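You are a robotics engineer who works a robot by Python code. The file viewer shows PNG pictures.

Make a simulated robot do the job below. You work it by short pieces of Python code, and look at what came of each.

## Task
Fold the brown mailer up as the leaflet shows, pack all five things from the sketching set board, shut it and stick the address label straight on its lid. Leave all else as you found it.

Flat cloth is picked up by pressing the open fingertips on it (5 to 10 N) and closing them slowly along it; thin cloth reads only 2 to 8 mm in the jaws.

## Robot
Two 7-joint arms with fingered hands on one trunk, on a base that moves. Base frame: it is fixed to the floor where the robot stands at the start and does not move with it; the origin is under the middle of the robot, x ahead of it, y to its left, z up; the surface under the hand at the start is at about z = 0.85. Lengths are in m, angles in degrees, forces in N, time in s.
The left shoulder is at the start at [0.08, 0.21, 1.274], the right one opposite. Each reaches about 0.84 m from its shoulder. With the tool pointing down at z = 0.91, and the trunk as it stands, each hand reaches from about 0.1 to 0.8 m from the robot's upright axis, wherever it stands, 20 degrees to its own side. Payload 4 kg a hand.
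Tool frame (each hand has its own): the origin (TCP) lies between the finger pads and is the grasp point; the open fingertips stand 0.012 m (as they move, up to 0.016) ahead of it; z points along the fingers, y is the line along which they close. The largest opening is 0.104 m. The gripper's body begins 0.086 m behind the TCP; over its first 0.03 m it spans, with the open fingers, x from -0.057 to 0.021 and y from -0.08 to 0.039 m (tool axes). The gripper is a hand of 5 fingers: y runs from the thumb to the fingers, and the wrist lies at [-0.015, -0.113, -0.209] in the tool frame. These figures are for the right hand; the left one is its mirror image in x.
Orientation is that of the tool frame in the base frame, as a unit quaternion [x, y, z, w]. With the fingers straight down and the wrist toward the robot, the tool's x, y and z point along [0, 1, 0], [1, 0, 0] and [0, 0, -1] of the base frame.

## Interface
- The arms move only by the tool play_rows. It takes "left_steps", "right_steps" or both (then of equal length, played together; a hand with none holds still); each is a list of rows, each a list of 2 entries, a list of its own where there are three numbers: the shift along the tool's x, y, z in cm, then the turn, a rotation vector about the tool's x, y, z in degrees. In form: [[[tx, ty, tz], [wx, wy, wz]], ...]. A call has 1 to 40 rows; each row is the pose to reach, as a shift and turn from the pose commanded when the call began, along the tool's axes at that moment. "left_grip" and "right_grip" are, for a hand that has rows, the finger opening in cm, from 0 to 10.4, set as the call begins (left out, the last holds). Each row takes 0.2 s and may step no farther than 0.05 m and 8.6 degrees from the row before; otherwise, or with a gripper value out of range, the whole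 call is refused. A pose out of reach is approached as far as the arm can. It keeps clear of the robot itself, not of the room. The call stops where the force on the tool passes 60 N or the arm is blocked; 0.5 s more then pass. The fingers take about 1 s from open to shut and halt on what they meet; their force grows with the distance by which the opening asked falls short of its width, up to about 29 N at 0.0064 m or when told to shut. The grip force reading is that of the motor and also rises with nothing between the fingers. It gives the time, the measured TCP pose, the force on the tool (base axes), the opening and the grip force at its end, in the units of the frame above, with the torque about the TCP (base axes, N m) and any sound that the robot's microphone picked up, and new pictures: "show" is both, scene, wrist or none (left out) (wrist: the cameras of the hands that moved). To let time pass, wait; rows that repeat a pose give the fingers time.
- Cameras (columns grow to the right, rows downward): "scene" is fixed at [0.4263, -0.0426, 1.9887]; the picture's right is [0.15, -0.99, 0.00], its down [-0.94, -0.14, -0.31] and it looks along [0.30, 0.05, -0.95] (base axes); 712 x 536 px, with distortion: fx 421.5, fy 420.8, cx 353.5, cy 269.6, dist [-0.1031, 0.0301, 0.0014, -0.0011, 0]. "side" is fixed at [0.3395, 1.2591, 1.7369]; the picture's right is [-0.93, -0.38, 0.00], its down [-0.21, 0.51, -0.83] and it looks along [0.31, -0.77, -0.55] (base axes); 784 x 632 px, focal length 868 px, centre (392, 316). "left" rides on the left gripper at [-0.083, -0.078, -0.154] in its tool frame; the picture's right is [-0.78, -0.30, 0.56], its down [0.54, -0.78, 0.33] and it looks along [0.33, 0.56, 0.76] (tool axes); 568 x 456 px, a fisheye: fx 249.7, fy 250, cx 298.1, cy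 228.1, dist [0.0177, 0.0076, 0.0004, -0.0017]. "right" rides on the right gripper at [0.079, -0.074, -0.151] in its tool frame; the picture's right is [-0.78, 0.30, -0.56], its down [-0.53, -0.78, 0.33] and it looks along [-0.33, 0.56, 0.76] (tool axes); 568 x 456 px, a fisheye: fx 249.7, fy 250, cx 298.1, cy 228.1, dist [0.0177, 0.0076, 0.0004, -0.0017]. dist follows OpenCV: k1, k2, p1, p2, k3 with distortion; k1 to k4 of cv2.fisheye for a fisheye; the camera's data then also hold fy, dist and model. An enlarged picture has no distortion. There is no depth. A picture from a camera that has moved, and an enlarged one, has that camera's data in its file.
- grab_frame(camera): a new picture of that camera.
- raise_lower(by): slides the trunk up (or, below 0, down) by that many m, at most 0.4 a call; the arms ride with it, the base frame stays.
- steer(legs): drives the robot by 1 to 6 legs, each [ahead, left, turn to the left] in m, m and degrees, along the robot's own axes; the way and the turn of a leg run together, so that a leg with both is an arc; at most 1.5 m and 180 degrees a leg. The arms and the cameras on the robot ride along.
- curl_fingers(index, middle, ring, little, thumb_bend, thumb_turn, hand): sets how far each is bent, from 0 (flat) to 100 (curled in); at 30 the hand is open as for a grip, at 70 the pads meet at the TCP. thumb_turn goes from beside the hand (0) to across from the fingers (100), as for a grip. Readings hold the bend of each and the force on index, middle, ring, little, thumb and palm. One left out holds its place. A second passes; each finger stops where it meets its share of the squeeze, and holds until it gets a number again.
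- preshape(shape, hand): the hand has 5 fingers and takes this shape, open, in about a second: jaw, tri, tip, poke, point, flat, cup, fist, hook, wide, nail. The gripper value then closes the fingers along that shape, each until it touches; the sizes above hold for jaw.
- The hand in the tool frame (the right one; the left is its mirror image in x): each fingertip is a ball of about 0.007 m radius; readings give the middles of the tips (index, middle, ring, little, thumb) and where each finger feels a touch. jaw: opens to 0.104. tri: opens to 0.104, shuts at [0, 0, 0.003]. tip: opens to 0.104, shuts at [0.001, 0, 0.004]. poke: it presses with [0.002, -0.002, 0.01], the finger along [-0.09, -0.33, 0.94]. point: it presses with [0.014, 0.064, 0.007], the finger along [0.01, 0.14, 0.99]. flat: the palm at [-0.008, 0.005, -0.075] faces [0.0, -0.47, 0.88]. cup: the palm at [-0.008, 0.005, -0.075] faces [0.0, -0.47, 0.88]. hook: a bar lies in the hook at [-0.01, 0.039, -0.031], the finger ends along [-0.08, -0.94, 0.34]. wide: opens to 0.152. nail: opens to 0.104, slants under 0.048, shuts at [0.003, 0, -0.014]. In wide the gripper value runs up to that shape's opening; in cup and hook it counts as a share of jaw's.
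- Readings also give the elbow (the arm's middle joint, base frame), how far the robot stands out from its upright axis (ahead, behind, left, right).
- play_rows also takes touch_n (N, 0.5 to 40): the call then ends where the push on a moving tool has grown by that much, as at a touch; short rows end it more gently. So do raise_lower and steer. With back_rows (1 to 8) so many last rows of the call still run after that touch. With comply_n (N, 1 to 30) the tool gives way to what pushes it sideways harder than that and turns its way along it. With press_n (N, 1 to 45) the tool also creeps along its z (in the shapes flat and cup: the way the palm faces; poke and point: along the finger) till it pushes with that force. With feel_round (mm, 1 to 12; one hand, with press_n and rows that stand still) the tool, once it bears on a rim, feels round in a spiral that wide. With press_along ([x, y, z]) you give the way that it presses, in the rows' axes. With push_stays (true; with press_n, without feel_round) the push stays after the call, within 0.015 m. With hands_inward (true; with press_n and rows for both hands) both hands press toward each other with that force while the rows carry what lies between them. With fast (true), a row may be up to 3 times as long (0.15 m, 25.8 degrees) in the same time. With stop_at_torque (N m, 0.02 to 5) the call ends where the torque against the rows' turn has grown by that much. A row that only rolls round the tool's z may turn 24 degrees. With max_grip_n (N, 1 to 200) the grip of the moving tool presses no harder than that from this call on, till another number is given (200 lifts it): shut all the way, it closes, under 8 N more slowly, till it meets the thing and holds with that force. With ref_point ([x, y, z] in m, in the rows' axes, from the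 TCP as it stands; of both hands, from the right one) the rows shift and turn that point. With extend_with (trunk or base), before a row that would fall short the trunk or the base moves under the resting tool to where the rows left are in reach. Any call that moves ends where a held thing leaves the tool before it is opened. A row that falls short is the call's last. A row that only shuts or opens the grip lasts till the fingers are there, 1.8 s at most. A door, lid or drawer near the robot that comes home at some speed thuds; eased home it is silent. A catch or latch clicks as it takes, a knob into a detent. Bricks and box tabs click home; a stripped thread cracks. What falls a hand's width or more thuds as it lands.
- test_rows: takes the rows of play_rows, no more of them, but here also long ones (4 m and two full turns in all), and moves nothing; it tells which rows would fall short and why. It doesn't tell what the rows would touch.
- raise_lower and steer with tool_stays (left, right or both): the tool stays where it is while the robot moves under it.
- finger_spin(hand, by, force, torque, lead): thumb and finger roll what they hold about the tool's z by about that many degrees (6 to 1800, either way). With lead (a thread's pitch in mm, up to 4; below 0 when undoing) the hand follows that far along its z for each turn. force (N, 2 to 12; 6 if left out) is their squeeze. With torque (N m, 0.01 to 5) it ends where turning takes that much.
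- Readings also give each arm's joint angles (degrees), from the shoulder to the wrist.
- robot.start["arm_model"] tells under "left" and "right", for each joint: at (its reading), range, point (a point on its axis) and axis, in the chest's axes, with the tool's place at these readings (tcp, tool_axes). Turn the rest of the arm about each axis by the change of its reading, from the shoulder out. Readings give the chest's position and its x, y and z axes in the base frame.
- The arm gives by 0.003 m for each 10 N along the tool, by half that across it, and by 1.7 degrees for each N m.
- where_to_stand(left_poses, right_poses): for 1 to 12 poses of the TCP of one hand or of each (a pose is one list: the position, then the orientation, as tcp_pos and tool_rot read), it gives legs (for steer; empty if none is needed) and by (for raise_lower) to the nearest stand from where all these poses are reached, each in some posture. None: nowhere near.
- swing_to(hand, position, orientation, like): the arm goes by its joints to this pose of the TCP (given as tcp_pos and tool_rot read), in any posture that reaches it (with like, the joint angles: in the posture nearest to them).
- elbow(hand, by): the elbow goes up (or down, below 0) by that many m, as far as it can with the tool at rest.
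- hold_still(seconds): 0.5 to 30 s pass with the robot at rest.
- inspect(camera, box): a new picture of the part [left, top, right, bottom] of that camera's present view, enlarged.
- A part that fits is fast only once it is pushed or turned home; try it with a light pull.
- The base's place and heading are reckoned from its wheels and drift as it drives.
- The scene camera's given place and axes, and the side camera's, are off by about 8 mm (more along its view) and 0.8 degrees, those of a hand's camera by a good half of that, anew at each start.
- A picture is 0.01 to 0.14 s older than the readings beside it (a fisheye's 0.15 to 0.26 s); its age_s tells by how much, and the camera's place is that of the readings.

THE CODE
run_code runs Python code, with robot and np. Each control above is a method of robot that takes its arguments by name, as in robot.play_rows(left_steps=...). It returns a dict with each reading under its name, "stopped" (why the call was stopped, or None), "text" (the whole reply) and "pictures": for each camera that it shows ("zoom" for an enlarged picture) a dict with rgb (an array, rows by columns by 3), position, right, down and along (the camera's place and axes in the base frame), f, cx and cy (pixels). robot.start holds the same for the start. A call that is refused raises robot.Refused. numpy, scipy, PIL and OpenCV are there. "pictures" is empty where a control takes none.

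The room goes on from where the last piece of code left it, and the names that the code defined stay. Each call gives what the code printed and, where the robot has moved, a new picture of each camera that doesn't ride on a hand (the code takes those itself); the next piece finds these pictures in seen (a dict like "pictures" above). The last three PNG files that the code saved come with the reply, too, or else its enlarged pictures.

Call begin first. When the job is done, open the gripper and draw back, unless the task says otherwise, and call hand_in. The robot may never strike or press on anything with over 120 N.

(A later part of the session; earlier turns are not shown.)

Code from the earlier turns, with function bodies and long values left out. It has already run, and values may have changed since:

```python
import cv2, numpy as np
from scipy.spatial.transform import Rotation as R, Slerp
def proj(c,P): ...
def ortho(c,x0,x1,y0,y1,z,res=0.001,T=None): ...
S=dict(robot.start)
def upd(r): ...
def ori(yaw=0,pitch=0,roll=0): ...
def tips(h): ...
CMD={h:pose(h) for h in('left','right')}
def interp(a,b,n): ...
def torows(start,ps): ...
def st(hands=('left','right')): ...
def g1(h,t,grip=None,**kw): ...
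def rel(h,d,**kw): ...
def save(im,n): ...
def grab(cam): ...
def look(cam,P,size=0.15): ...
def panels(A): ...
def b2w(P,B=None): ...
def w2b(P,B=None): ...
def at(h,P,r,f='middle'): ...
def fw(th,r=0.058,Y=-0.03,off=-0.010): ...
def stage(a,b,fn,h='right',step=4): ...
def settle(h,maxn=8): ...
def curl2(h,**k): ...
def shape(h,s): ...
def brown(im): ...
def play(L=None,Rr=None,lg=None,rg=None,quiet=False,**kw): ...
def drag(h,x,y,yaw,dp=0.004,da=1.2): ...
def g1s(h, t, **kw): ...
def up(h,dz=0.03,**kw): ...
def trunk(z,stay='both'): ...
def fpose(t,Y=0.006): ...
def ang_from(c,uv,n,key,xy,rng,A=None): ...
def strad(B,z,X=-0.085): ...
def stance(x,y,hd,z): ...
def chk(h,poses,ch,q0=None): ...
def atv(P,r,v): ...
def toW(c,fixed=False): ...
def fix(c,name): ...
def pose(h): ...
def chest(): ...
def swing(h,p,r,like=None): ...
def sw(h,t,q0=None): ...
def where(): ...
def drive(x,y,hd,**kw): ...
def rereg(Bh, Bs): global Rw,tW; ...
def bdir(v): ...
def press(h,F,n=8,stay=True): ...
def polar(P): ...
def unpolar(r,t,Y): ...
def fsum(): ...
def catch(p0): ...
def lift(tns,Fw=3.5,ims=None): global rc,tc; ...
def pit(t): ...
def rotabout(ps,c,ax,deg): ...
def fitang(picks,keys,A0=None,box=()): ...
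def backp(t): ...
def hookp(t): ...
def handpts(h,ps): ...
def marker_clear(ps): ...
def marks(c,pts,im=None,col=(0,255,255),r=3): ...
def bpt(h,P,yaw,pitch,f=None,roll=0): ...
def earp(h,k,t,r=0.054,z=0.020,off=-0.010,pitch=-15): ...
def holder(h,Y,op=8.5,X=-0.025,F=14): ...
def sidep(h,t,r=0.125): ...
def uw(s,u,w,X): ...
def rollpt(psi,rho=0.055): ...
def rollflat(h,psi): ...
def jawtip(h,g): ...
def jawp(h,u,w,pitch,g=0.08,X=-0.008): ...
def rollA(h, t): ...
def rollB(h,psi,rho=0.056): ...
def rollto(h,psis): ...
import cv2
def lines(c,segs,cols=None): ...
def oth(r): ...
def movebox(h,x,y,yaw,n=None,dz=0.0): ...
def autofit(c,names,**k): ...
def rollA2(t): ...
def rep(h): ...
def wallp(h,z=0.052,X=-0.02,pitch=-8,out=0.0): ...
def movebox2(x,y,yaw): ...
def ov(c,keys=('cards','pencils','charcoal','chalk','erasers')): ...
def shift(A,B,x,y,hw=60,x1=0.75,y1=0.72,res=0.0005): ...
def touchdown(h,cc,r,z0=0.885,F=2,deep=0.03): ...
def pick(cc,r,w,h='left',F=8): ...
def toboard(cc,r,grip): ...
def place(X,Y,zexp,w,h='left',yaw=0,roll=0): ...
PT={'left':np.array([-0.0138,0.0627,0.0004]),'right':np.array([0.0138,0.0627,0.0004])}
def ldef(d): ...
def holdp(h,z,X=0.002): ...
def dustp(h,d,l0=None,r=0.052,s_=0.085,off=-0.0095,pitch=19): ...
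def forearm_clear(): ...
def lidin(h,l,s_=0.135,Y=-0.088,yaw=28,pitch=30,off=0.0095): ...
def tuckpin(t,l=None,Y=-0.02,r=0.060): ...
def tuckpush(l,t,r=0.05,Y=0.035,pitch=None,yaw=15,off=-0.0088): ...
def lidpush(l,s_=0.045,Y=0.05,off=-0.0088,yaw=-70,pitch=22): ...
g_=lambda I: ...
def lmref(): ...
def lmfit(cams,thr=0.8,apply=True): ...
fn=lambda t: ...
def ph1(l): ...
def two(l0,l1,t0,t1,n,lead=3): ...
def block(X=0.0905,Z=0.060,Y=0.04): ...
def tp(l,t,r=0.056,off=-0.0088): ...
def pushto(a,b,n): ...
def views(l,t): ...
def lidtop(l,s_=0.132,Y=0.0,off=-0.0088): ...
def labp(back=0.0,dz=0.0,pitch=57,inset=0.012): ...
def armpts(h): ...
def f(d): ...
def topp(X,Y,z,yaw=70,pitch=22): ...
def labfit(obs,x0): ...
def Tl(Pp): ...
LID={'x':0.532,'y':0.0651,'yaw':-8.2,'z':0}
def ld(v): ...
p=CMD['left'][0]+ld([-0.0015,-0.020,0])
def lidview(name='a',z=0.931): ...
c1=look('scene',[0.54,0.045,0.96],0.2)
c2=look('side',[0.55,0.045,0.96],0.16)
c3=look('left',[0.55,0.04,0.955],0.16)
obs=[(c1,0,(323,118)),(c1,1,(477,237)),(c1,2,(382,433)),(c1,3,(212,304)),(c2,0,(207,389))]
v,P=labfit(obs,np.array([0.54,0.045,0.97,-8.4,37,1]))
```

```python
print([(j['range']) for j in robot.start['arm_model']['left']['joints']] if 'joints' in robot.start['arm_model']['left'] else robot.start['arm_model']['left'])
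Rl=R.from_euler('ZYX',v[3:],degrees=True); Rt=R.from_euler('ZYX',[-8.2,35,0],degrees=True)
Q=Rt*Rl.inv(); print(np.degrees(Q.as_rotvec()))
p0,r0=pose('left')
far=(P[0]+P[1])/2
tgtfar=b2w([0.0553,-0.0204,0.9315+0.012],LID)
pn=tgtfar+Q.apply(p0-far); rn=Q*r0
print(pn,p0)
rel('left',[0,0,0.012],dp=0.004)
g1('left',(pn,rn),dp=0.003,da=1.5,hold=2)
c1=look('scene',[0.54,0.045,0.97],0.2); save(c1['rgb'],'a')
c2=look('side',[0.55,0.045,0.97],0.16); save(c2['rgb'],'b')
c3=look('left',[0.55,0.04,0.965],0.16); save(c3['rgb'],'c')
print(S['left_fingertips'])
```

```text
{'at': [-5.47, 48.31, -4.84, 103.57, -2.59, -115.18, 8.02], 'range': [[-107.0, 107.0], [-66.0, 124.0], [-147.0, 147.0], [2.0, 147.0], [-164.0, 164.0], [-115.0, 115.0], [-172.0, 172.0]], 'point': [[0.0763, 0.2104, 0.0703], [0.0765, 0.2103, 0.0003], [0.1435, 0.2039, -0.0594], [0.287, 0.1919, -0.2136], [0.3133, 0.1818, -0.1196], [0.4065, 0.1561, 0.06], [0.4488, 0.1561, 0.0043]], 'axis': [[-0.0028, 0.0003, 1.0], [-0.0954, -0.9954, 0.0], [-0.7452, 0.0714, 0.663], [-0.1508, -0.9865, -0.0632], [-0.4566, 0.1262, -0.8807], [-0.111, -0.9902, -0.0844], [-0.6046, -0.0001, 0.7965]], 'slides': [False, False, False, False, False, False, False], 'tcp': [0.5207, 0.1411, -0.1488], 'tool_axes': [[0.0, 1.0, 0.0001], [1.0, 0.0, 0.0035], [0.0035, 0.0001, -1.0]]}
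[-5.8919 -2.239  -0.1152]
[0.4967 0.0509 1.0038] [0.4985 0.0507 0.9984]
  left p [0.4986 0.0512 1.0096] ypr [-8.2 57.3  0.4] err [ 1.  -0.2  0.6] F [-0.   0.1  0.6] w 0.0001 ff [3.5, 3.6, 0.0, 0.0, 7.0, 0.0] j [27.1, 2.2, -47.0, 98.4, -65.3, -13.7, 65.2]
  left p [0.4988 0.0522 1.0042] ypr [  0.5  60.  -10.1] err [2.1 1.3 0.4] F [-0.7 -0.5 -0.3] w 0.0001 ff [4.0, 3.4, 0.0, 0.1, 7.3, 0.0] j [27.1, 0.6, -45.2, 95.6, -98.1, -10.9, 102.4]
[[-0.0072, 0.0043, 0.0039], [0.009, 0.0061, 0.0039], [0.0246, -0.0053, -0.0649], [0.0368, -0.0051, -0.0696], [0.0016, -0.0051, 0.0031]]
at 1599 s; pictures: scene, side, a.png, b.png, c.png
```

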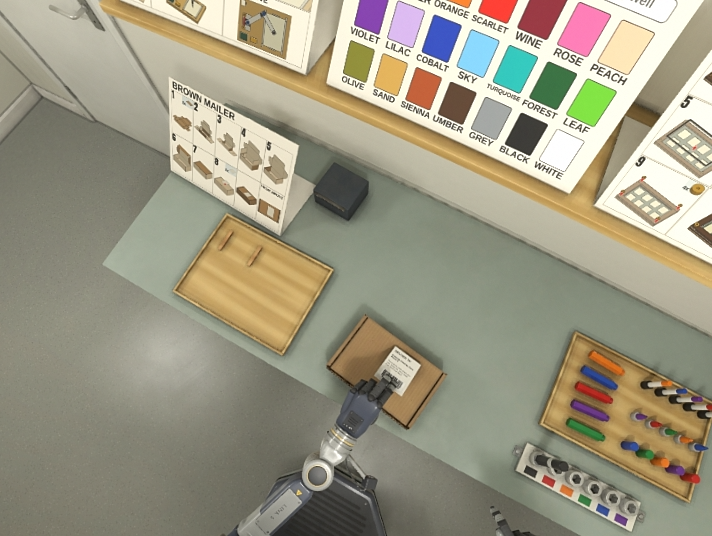

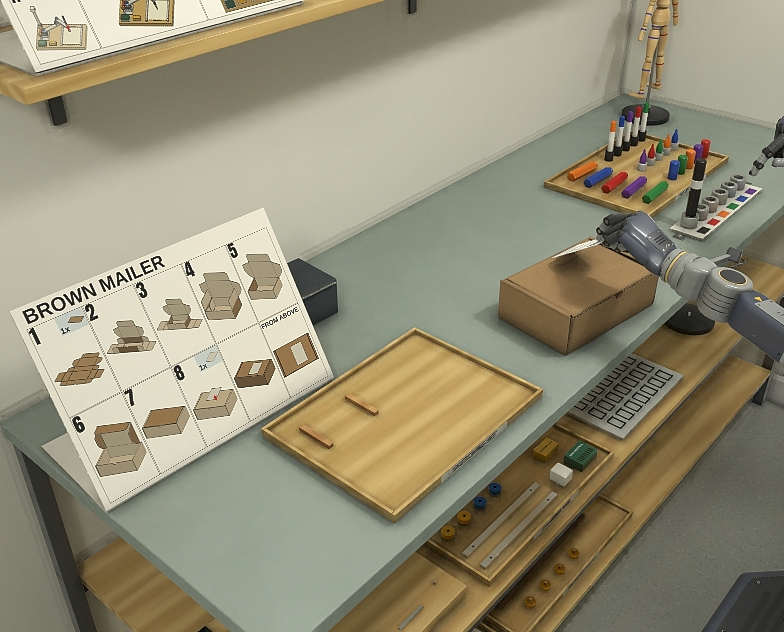

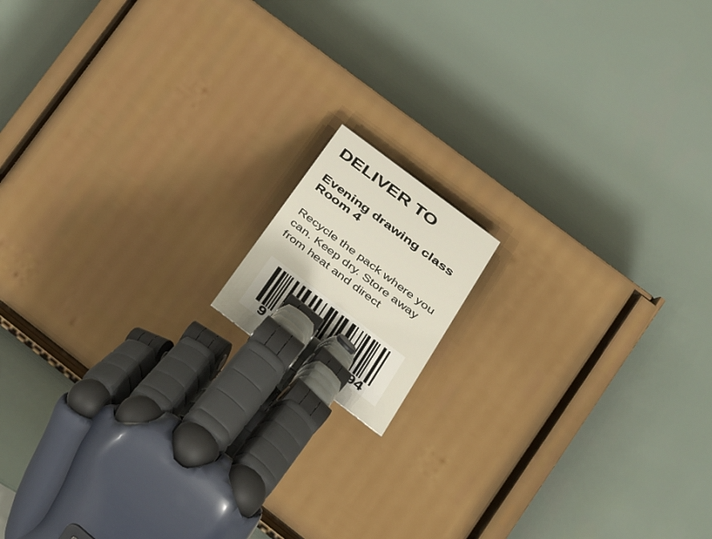

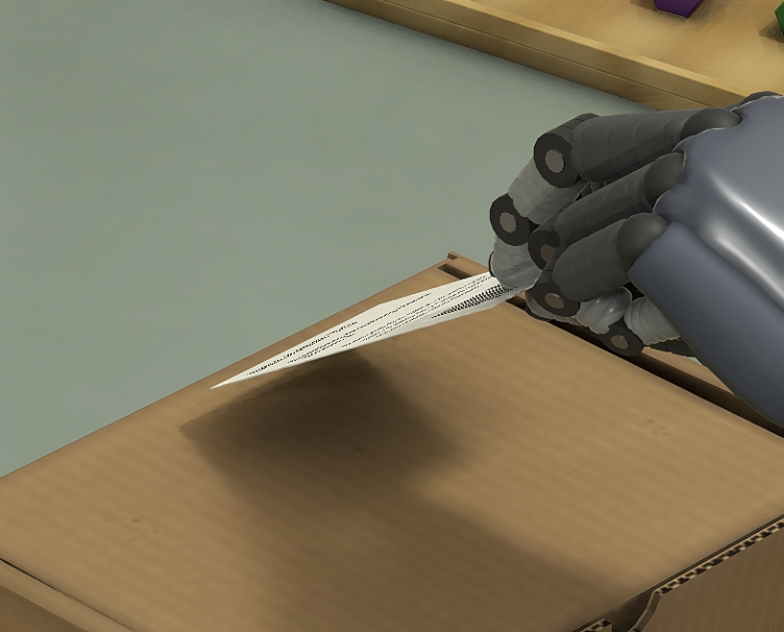

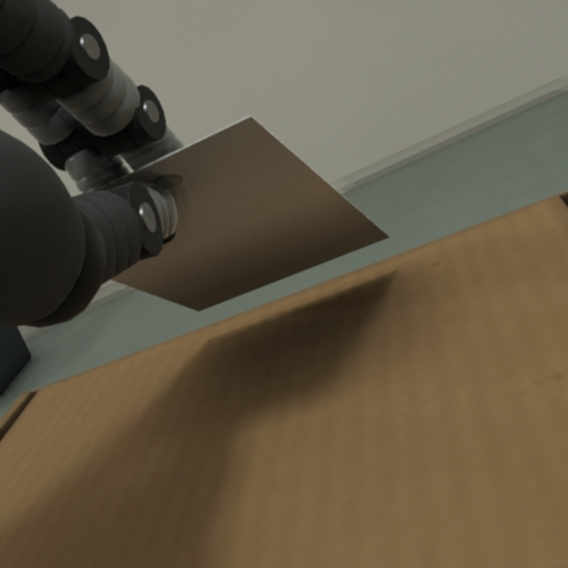

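```python
obs=[(c1,0,(342,124)),(c1,1,(501,242)),(c1,2,(383,436)),(c1,3,(210,305)),(c2,0,(211,388)),(c2,1,(384,302))]
v,P=labfit(obs,np.array([0.54,0.045,0.97,-8.4,37,1]))
print(w2b(P,LID))
for k in range(3):
    r=upd(robot.hold_still(seconds=1)); print(S['left_fingertips'][:2],S['left_fingertips'][4]); st(('left',))
```

```text
[ 0.5389  0.0434  0.978  -9.0631 35.4354 -0.8546] [ 0.3  1.4 -0.   1.1 -1.1  0.   0.6 -0.4  1.  -0.5 -2.4  0.1]
[[ 0.0564  0.0168  0.9446]
 [ 0.0559 -0.0592  0.9455]
 [-0.0366 -0.0578  1.0114]
 [-0.0361  0.0182  1.0105]]
[[-0.0072, 0.0043, 0.0039], [0.009, 0.0061, 0.0039]] [0.0016, -0.0051, 0.0031]
  left p [0.4987 0.0521 1.004 ] ypr [  0.3  60.  -10.1] err [2.  1.2 0.2] F [-0.2  0.2  0.3] w 0.0001 ff [4.0, 3.7, 0.1, 0.0, 7.7, 0.0] j [27.1, 0.6, -45.2, 95.5, -98.2, -10.9, 102.4]
[[-0.0072, 0.0043, 0.0039], [0.009, 0.0061, 0.0039]] [0.0016, -0.0051, 0.0031]
  left p [0.4987 0.0521 1.004 ] ypr [  0.3  60.  -10.1] err [2.  1.2 0.2] F [-0.2 -0.2  0.3] w 0.0001 ff [4.0, 3.6, 0.0, 0.0, 7.6, 0.1] j [27.1, 0.6, -45.2, 95.5, -98.2, -10.9, 102.4]
[[-0.0072, 0.0043, 0.0039], [0.009, 0.0061, 0.0039]] [0.0016, -0.0051, 0.0031]
  left p [0.4987 0.0521 1.004 ] ypr [  0.3  60.  -10.1] err [2.  1.2 0.2] F [ 1.  -0.3  1.2] w 0.0001 ff [4.0, 3.6, 0.0, 0.0, 7.6, 0.0] j [27.1, 0.6, -45.2, 95.5, -98.2, -10.9, 102.4]
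at 1602 s; pictures: scene, side
```

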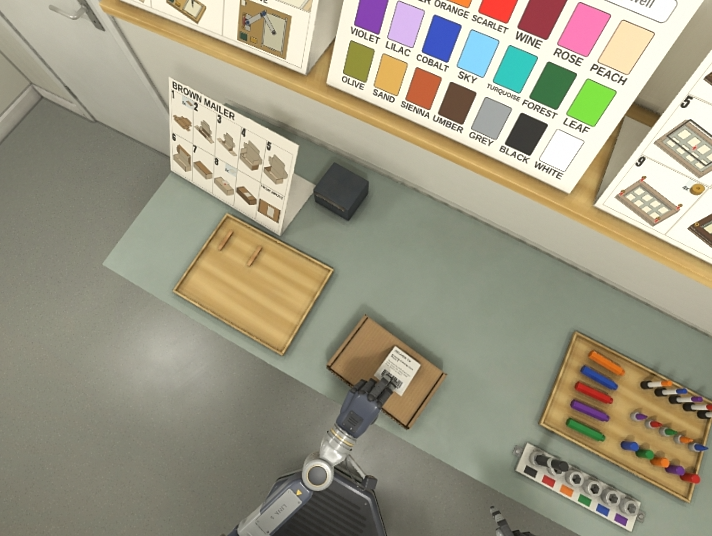

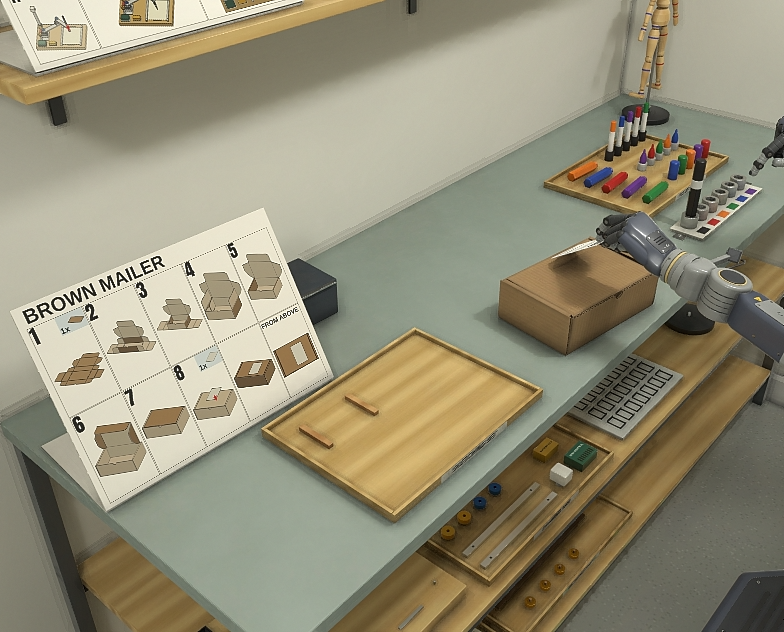

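```python
t=rotabout(CMD['left'],CMD['left'][0],[0,0,1],0.6)
g1('left',t,quiet=True)
rel('left',[0,0,-0.0145],dp=0.002,hold=2)
cc=lidview('a')
c2=look('side',[0.55,0.045,0.95],0.16); save(c2['rgb'],'b')
c3=look('left',[0.55,0.04,0.95],0.16); save(c3['rgb'],'c')
print(S['left_fingertips'])
```

```text
left p [0.498  0.0515 0.9897] ypr [  1.9  60.  -10.7] err [1.3 0.6 0.4] F [-0.1 -0.1 -0.7] w 0.0001 ff [4.3, 3.4, 0.0, 0.0, 7.7, 0.0] j [26.9, 0.1, -45.5, 93.0, -110.4, -12.9, 114.7]
[[-0.0089, 0.0048, 0.0031], [0.0089, 0.0053, 0.0044], [0.0246, -0.0053, -0.0649], [0.0368, -0.0051, -0.0696], [0.0005, -0.0046, 0.0028]]
at 1605 s; pictures: scene, side, a.png, b.png, c.png
```

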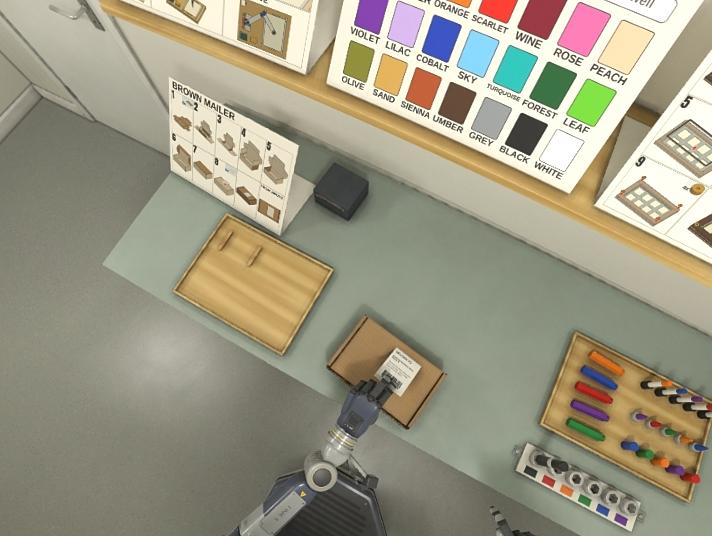

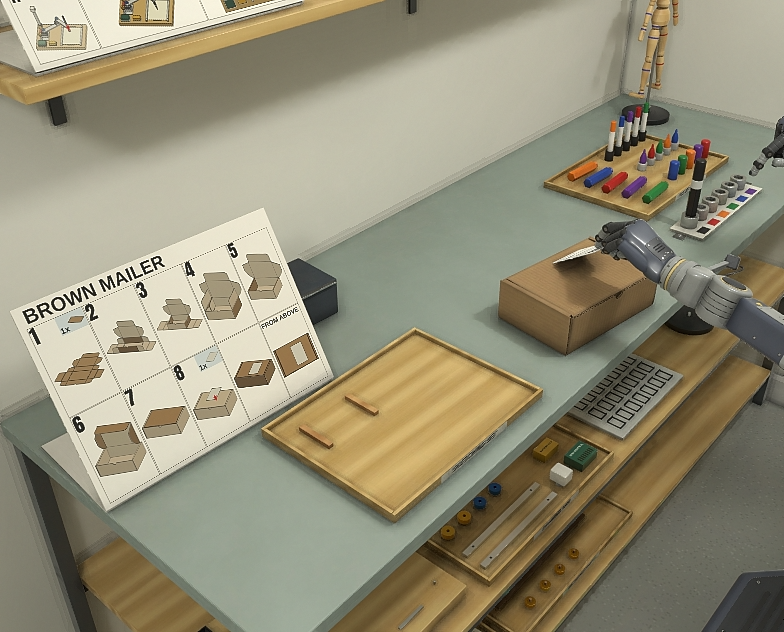

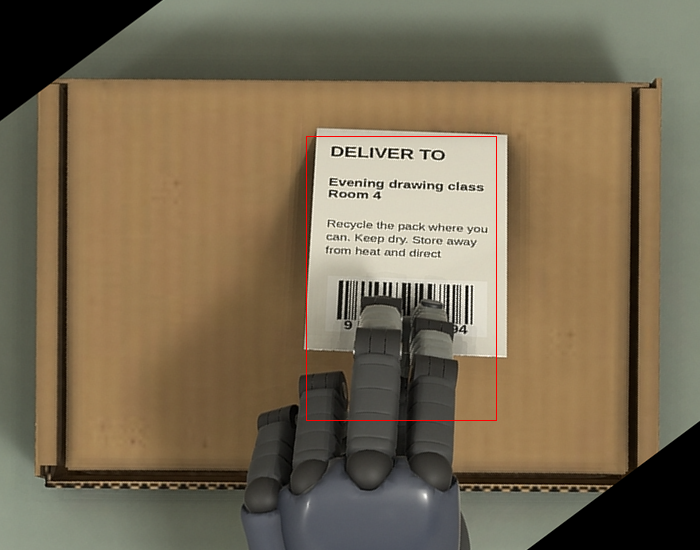

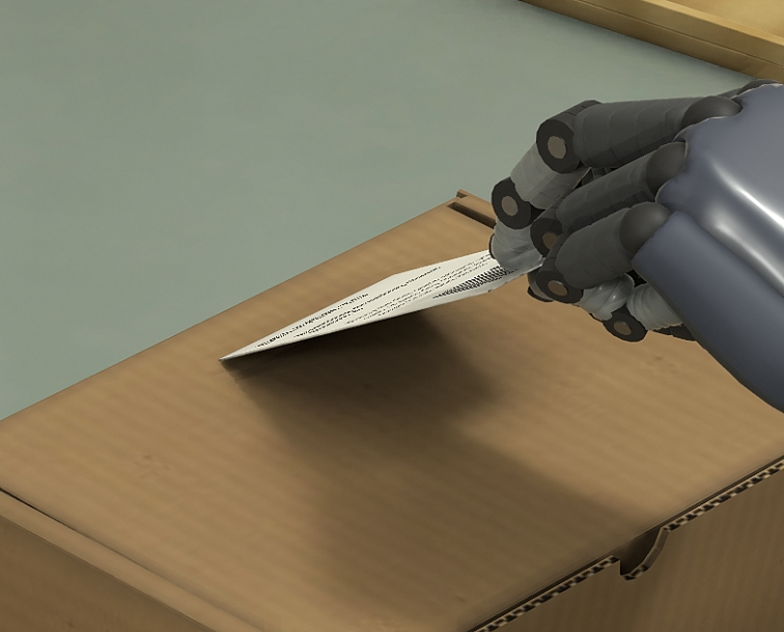

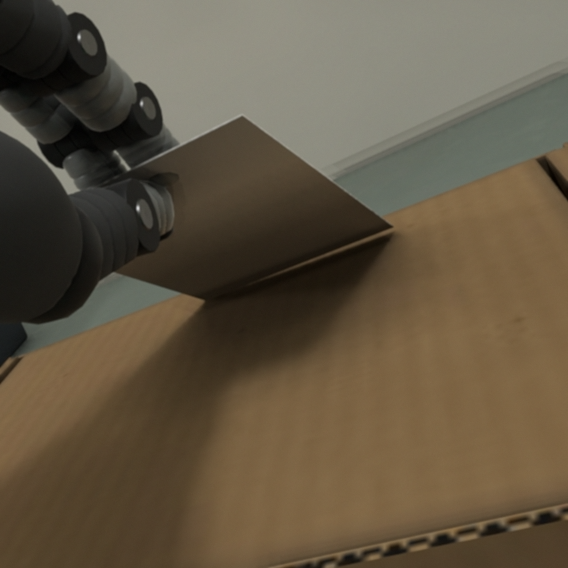

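```python
def opt(u,v_,z=0.931): # ortho px -> world on plane
    return b2w([0.11-v_*0.0004,0.14-u*0.0004,z],LID)
def ofit(cc,uvs,extra_obs=[],x0=None):
    obs=[(cc,i,proj(cc,opt(*uv))) for i,uv in enumerate(uvs) if uv is not None]+extra_obs
    v,P=labfit(obs,np.array([0.54,0.045,0.96,-8.4,30,0]) if x0 is None else x0); print(w2b(P,LID)); return v,P
v,P=ofit(cc,[(317,127.5),(507.5,134.5),(507,357),(304,349.5)],[(c2,0,(218,360)),(c2,1,(394,274))])
```

```text
[  0.5394   0.0415   0.9631 -11.4987  34.0946  -1.856 ] [ 0.3  0.3  0.2 -0.2 -0.5 -0.4 -0.1 -0.1  1.  -0.4 -0.7  0.4]
[[ 0.0591  0.013   0.9302]
 [ 0.0561 -0.0629  0.9323]
 [-0.0378 -0.0575  0.9959]
 [-0.0348  0.0184  0.9939]]
at 1605 s; pictures: none, as the robot has not moved
```

```python
def labcorr(v,P,slope=None,dz=0.0,roll=0):
    Rl=R.from_euler('ZYX',v[3:],degrees=True); Rt=R.from_euler('ZYX',[LID['yaw'],v[4] if slope is None else slope,roll],degrees=True)
    Q=Rt*Rl.inv(); p0,r0=CMD['left']; pm=pose('left')[0]; far=(P[0]+P[1])/2
    tf=b2w([0.0553,-0.0204,0.9305+dz],LID)
    return (tf+Q.apply(pm-far)+(p0-pm),Q*r0)
t=labcorr(v,P,dz=0.004,roll=-0.5)
rel('left',[0,0,0.004],dp=0.002,quiet=True)
g1('left',t,dp=0.002,da=1,hold=1)
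rel('left',[0,0,-0.004],dp=0.002,hold=2)
cc=lidview('a')
c2=look('side',[0.55,0.045,0.95],0.16); save(c2['rgb'],'b')
c3=look('left',[0.55,0.04,0.95],0.16); save(c3['rgb'],'c')
print(S['left_fingertips'])
```

```text
left p [0.4938 0.0522 0.9946] ypr [ 2.4 60.1 -9.1] err [-0.3  1.5  2. ] F [-1.  -0.3  0.2] w 0.0001 ff [4.4, 3.4, 0.0, 0.0, 7.7, 0.1] j [25.5, 0.0, -46.4, 93.8, -103.5, -16.9, 106.4]
  left p [0.4969 0.0515 0.9902] ypr [ 2.6 60.2 -8.9] err [2.8 0.8 1.6] F [0.1 0.7 0.2] w 0.0001 ff [3.8, 3.7, 0.1, 0.1, 7.4, 0.1] j [25.6, 0.0, -46.3, 93.1, -105.9, -16.9, 108.9]
[[-0.0096, 0.0042, 0.0033], [0.0089, 0.0053, 0.0044], [0.0246, -0.0053, -0.0649], [0.0368, -0.0051, -0.0696], [0.0005, -0.0046, 0.0028]]
at 1607 s; pictures: scene, side, a.png, b.png, c.png
```

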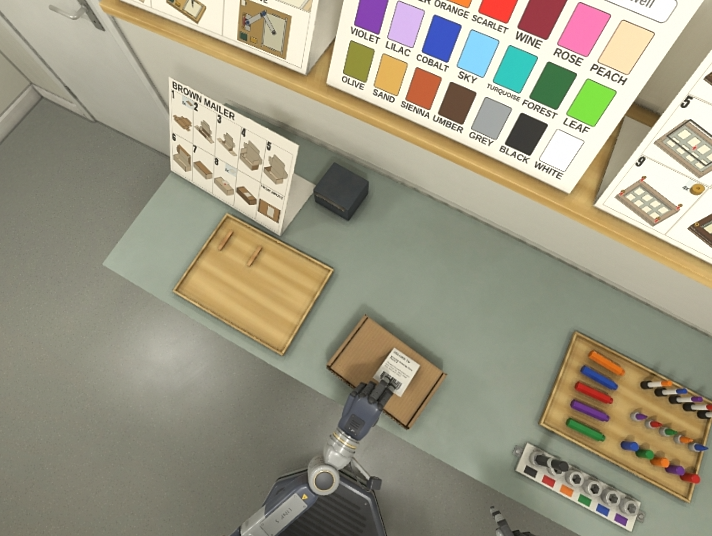

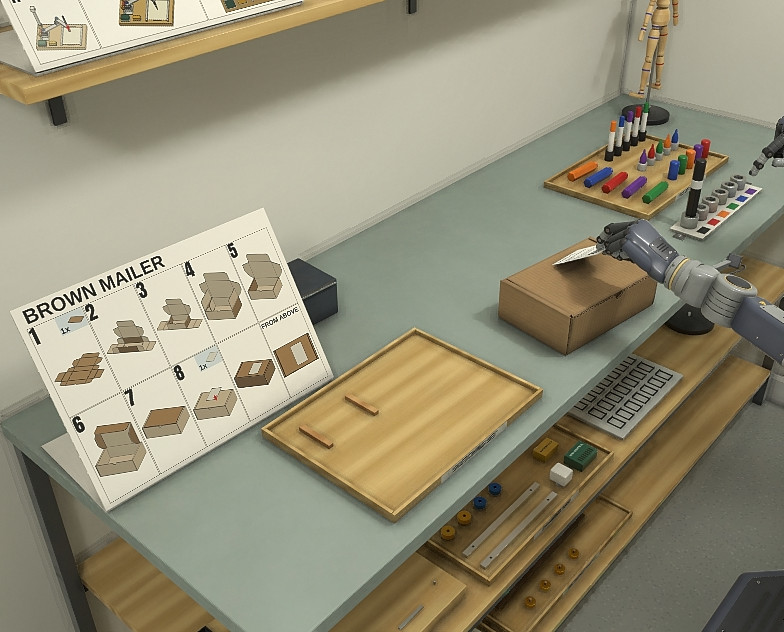

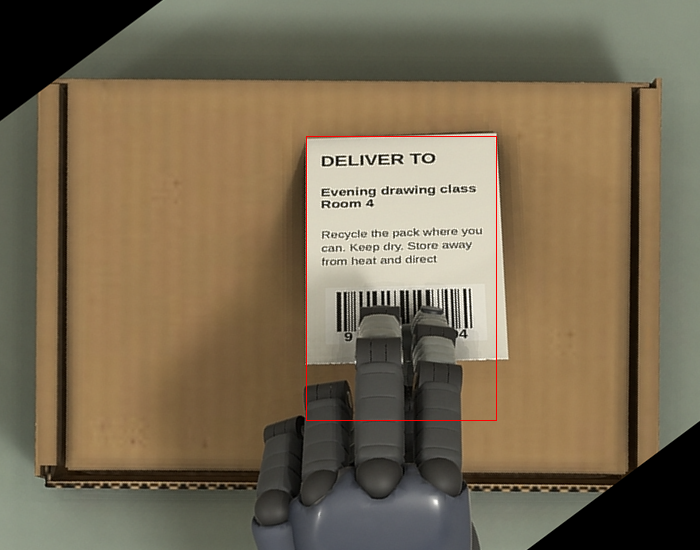

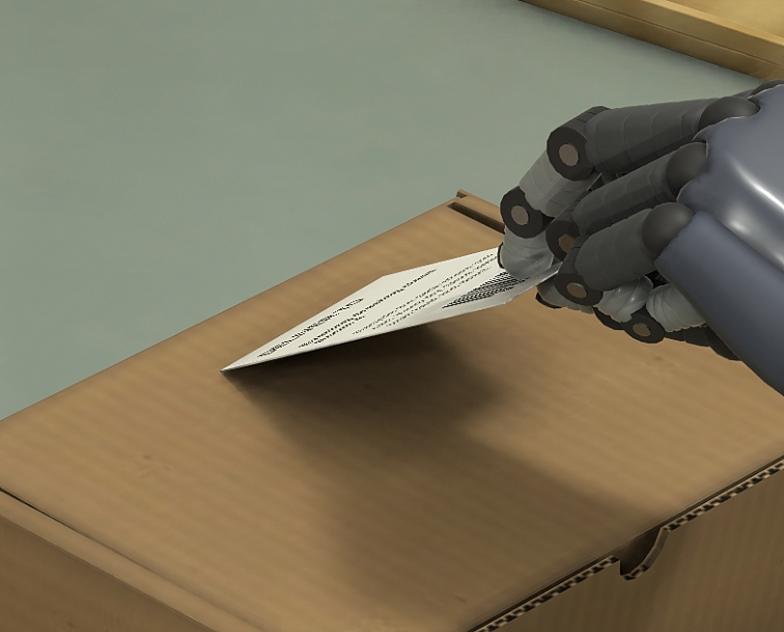

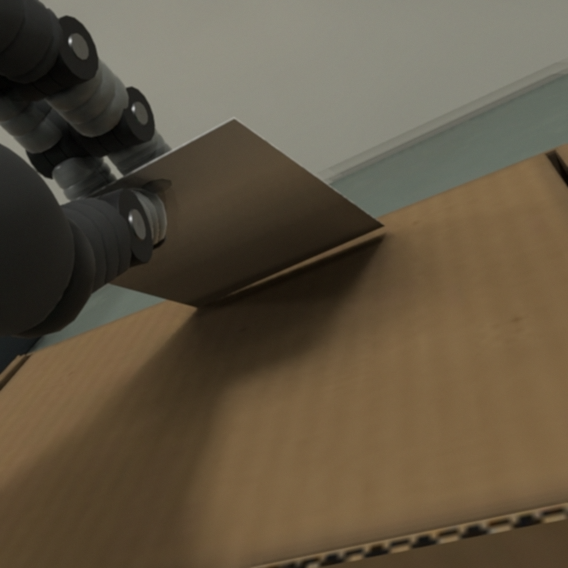

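```python
FAR=b2w([0.0553,-0.0204,0.9305],LID); AX=ld([0,-1,0])
def arc(ddeg,dpitch,n):
    p0,r0=CMD['left']; out=[]
    for k in range(1,n+1):
        f=k/n
        Qp=R.from_rotvec(AX*np.radians(ddeg*f)); Qr=R.from_rotvec(AX*np.radians(dpitch*f))
        out.append((FAR+Qp.apply(p0-FAR),Qr*r0))
    return out
A=arc(24,10,12); print(A[-1][0],w2b(A[-1][0],LID),A[-1][1].apply([0,0,1]))
r=robot.test_rows(left_steps=torows(CMD['left'],A)); print(r['text'][:400])
A=arc(12,6,8)
play(L=A+[A[-1]]*2)
cc=lidview('a')
c2=look('side',[0.53,0.045,0.95],0.18); save(c2['rgb'],'b')
c3=look('left',[0.53,0.04,0.94],0.2); save(c3['rgb'],'c')
print(S['left_fingertips'])
```

```text
[0.4785 0.053  0.9466] [-0.0512 -0.0196  0.9466] [ 0.9344 -0.1222 -0.3345]
every row is in reach
left fingertips at the last pose, as now bent (base frame): [[0.467, -0.125, 0.951], [0.477, -0.11, 0.951], [0.422, -0.064, 0.963], [0.423, -0.051, 0.963], [0.468, -0.116, 0.942]]
  left p [0.4851 0.0521 0.9709] ypr [  5.   66.  -11.6] err [ 1.  -0.1  2.5] F [ 0.5 -0.2 -0.2] w 0.0001 ff [3.8, 3.9, 0.0, 0.0, 7.5, 0.0] j [23.1, -2.8, -42.4, 86.3, -143.9, -24.6, 145.7]
[[-0.0096, 0.0042, 0.0033], [0.0089, 0.0053, 0.0044], [0.0246, -0.0053, -0.0649], [0.0368, -0.0051, -0.0696], [0.0005, -0.0046, 0.0028]]
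at 1610 s; pictures: scene, side, a.png, b.png, c.png
```

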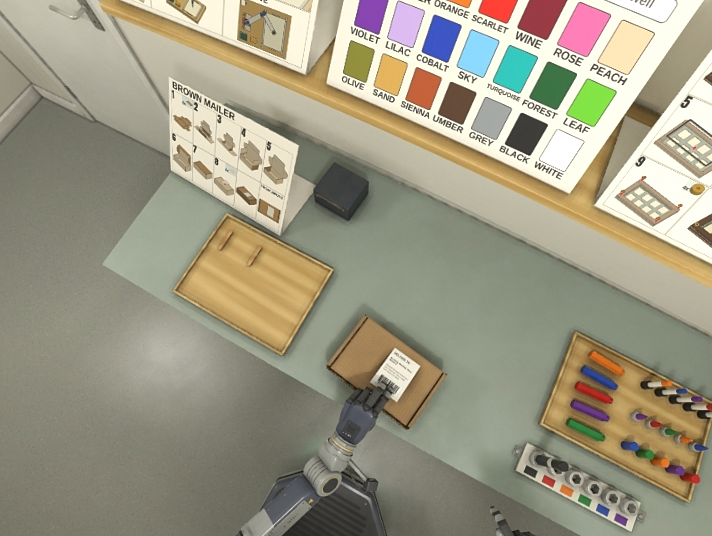

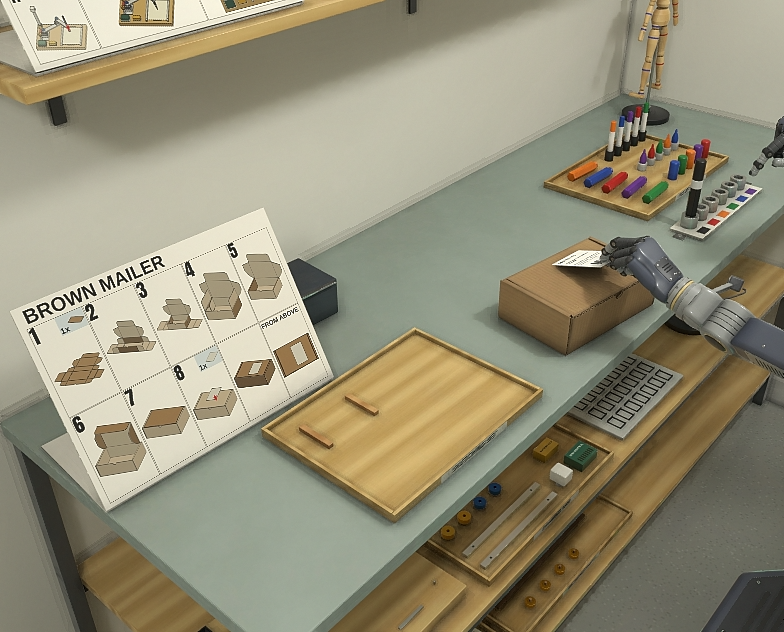

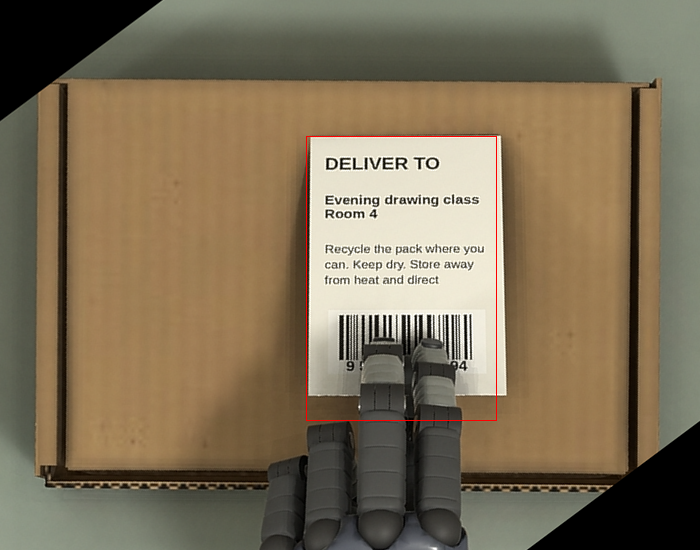

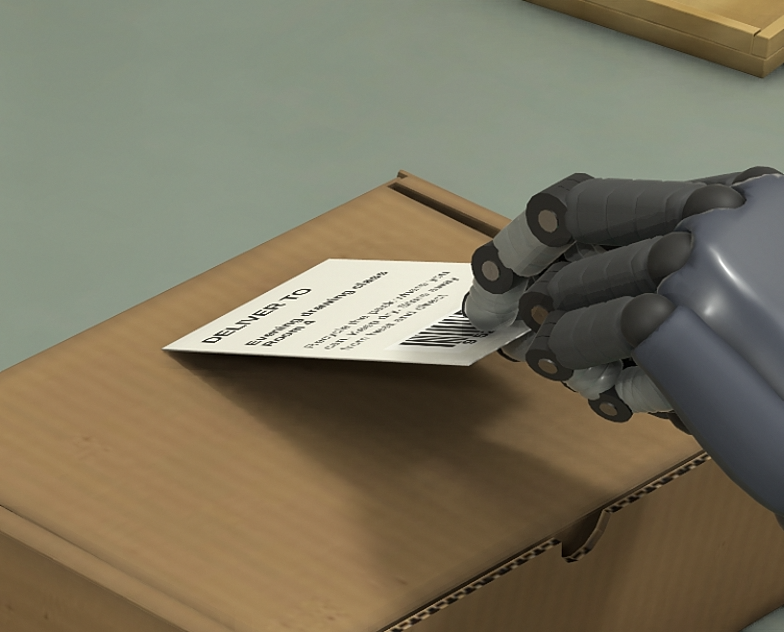

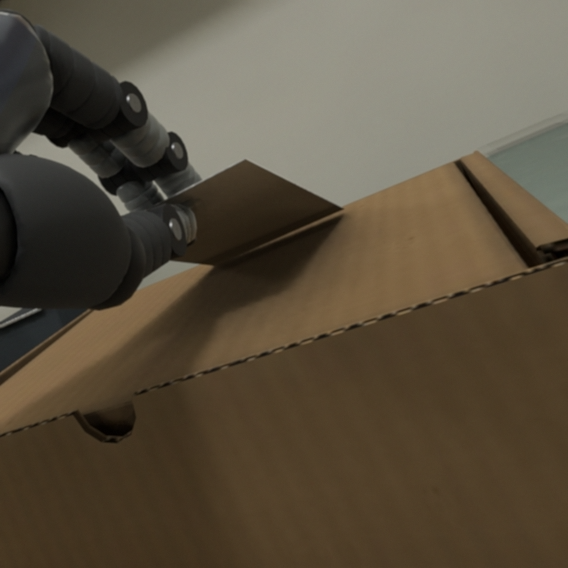

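```python
A=arc(13.5,0,10)
play(L=A+[A[-1]]*2,touch_n=3)
cc=lidview('a')
c2=look('side',[0.52,0.045,0.94],0.18); save(c2['rgb'],'b')
c3=look('left',[0.51,0.04,0.94],0.2); save(c3['rgb'],'c')
print(S['left_fingertips'],tips('left'))
```

```text
left p [0.4796 0.0537 0.9451] ypr [  5.   66.  -11.6] err [1.5 0.7 1.3] F [ 0.2 -0.2  0.1] w 0.0001 ff [3.9, 4.4, 0.0, 0.1, 8.1, 0.0] j [21.6, -3.8, -40.3, 82.2, -150.8, -28.4, 152.8]
[[-0.0096, 0.0042, 0.0033], [0.0076, 0.0058, 0.0041], [0.0246, -0.0053, -0.0649], [0.0368, -0.0051, -0.0696], [0.0006, -0.006, 0.0034]] [[0.4834 0.0439 0.9484]
 [0.4864 0.0609 0.9481]
 [0.4209 0.0859 0.9641]
 [0.4179 0.0986 0.9651]
 [0.4803 0.0537 0.9382]]
at 1612 s; pictures: scene, side, a.png, b.png, c.png
```

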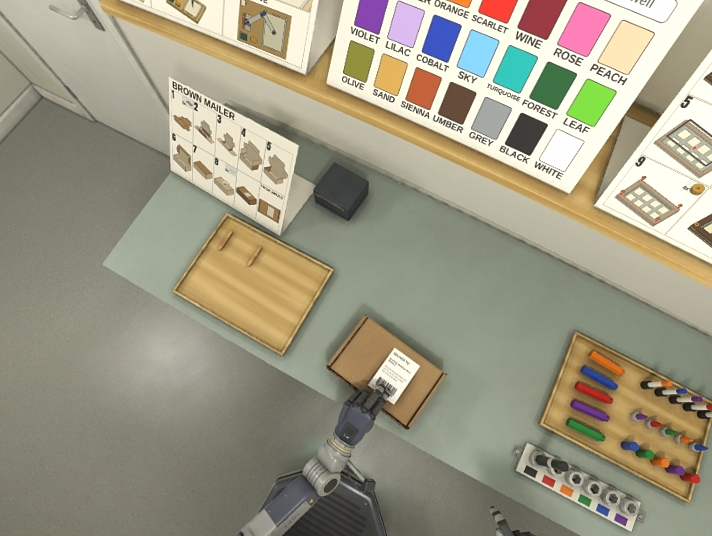

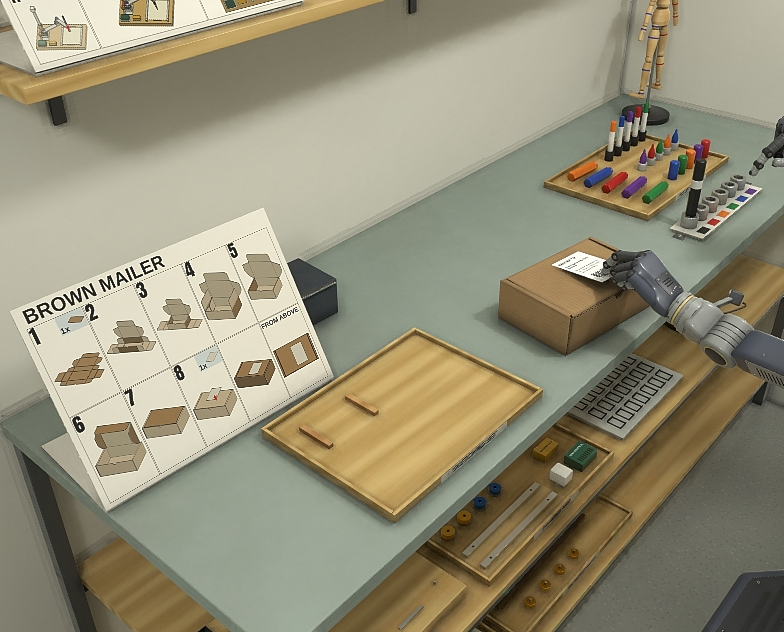

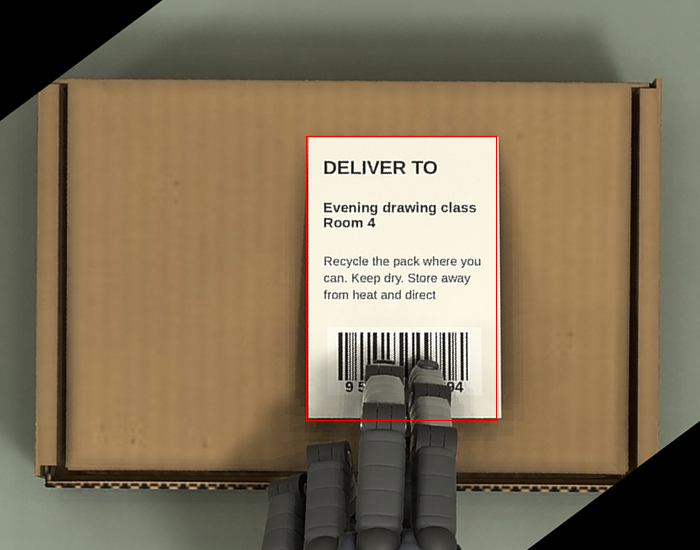

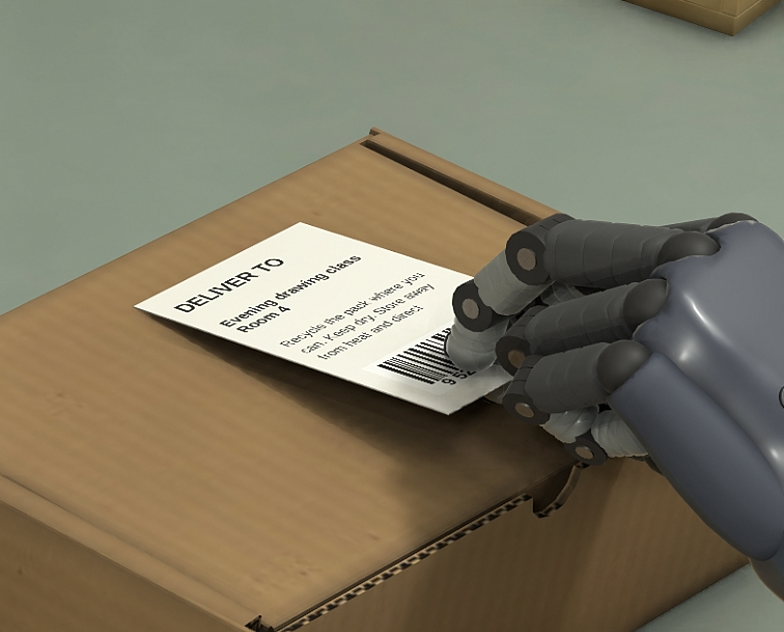

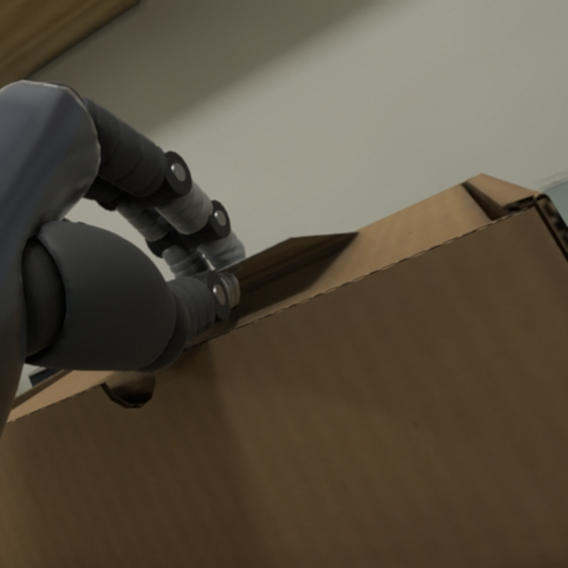

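```python
print(S['right_fingertips'],PT['right']); st(('right',))
def lp(X,Y,z,yaw=70,pitch=15): return at('right',b2w([X,Y,z],LID),ori(LID['yaw']+yaw,pitch),PT['right'])
for yaw,pitch in [(70,22),(70,12),(60,12),(50,10),(70,5)]:
    t=lp(0.048,-0.02,0.932,yaw,pitch); h=lp(0.048,-0.02,0.98,yaw,pitch)
    T=np.array(S['right_fingertips']); W=t[0]+t[1].apply(T)
    mid=(np.array([0.42,-0.2,1.06]),h[1])
    r=robot.test_rows(right_steps=torows(CMD['right'],[mid,h,t]))
    print(yaw,pitch,np.round(w2b(W,LID),3).tolist(),r['text'][:160].split('\n')[0])
    print(marker_clear(interp(CMD['right'],mid,6)+interp(mid,h,6)+[t]))
```

```text
[[0.0145, 0.0636, 0.0002], [-0.0098, -0.0063, -0.0573], [-0.0258, -0.0102, -0.0622], [-0.0372, -0.0104, -0.0679], [0.0164, 0.0308, -0.026]] [0.0138 0.0627 0.0004]
  right p [ 0.33   -0.2917  1.0557] ypr [39.8  9.2  0.3] err [-0.2 -0.1  0.3] F [-0.5  0.5  0.1] w 0.0002 ff [0.0, 0.1, 0.0, 0.0, 0.0, 0.0] j [91.9, 70.0, -79.9, 116.0, 91.8, -63.9, -21.2]
70 22 [[0.048, -0.019, 0.933], [0.041, -0.109, 0.96], [0.054, -0.119, 0.963], [0.064, -0.125, 0.968], [0.032, -0.056, 0.945]] every row is in reach
0.125
70 12 [[0.048, -0.019, 0.932], [0.043, -0.103, 0.974], [0.056, -0.113, 0.978], [0.067, -0.118, 0.984], [0.033, -0.054, 0.951]] every row is in reach
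0.16
60 12 [[0.048, -0.019, 0.932], [0.029, -0.101, 0.974], [0.04, -0.113, 0.978], [0.049, -0.12, 0.984], [0.027, -0.05, 0.951]] every row is in reach
0.17
50 10 [[0.048, -0.019, 0.932], [0.016, -0.095, 0.977], [0.025, -0.109, 0.981], [0.033, -0.117, 0.987], [0.023, -0.046, 0.952]] every row is in reach
0.171
70 5 [[0.048, -0.019, 0.932], [0.045, -0.097, 0.983], [0.059, -0.107, 0.988], [0.069, -0.111, 0.994], [0.034, -0.051, 0.956]] every row is in reach
0.171
at 1612 s; pictures: scene, side
```

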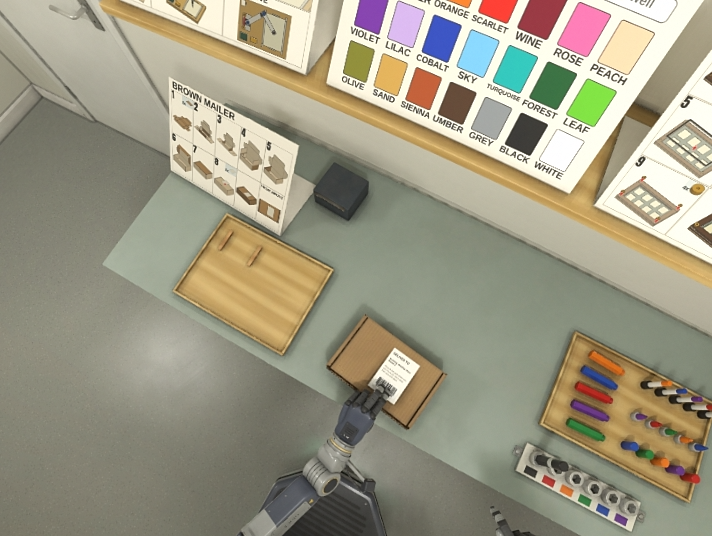

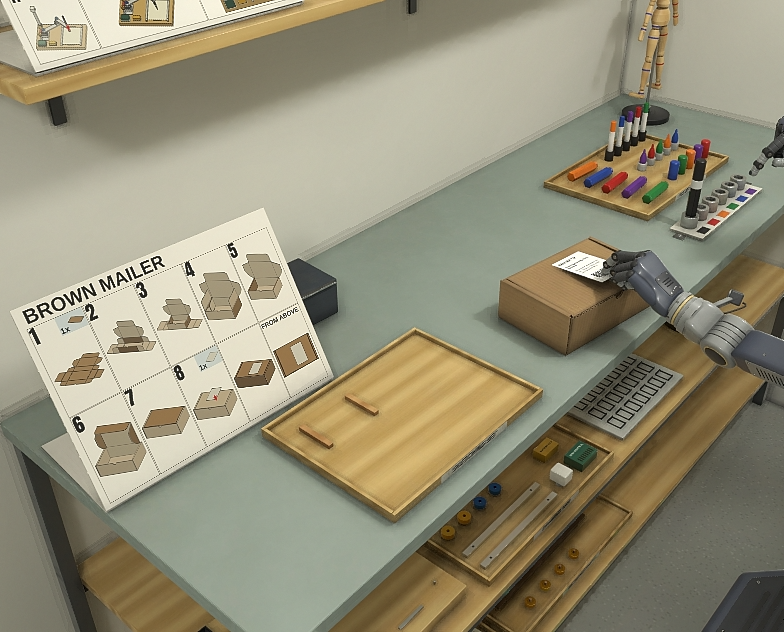

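```python
h=lp(0.048,-0.0204,0.985,70,12); mid=(np.array([0.42,-0.2,1.06]),h[1])
g1('right',mid,dp=0.025,da=5,quiet=True); print(forearm_clear())
g1('right',h,dp=0.02,quiet=True); print(forearm_clear())
g1('right',lp(0.048,-0.0204,0.948,70,12),dp=0.008,touch_n=3,hold=2); st(('left',))
cc=lidview('a')
c2=look('side',[0.56,0.045,0.94],0.18); save(c2['rgb'],'b')
c3=look('right',[0.58,0.04,0.935],0.16); save(c3['rgb'],'c')
print(w2b(tips('right')[0],LID))
```

```text
0.224
0.171
  right p [ 0.5599 -0.0203  0.9381] ypr [61.8 12.  -0. ] err [0.2 2.3 2.7] F [-0.1  0.1 -0.3] w 0.0002 ff [0.0, 0.1, 0.0, 0.0, 0.0, 0.0] j [17.4, 66.3, -75.2, 50.7, 95.1, -46.1, -45.5]
  left p [0.4792 0.0557 0.9452] ypr [  5.2  66.1 -11.6] err [1.1 2.6 1.4] F [ 0.4 -0.5  1.1] w 0.0001 ff [3.7, 5.0, 0.0, 0.0, 8.3, 0.0] j [21.6, -4.0, -40.2, 82.2, -151.2, -28.6, 153.0]
[ 0.0474 -0.017   0.9511]
at 1620 s; pictures: scene, side, a.png, b.png, c.png
```

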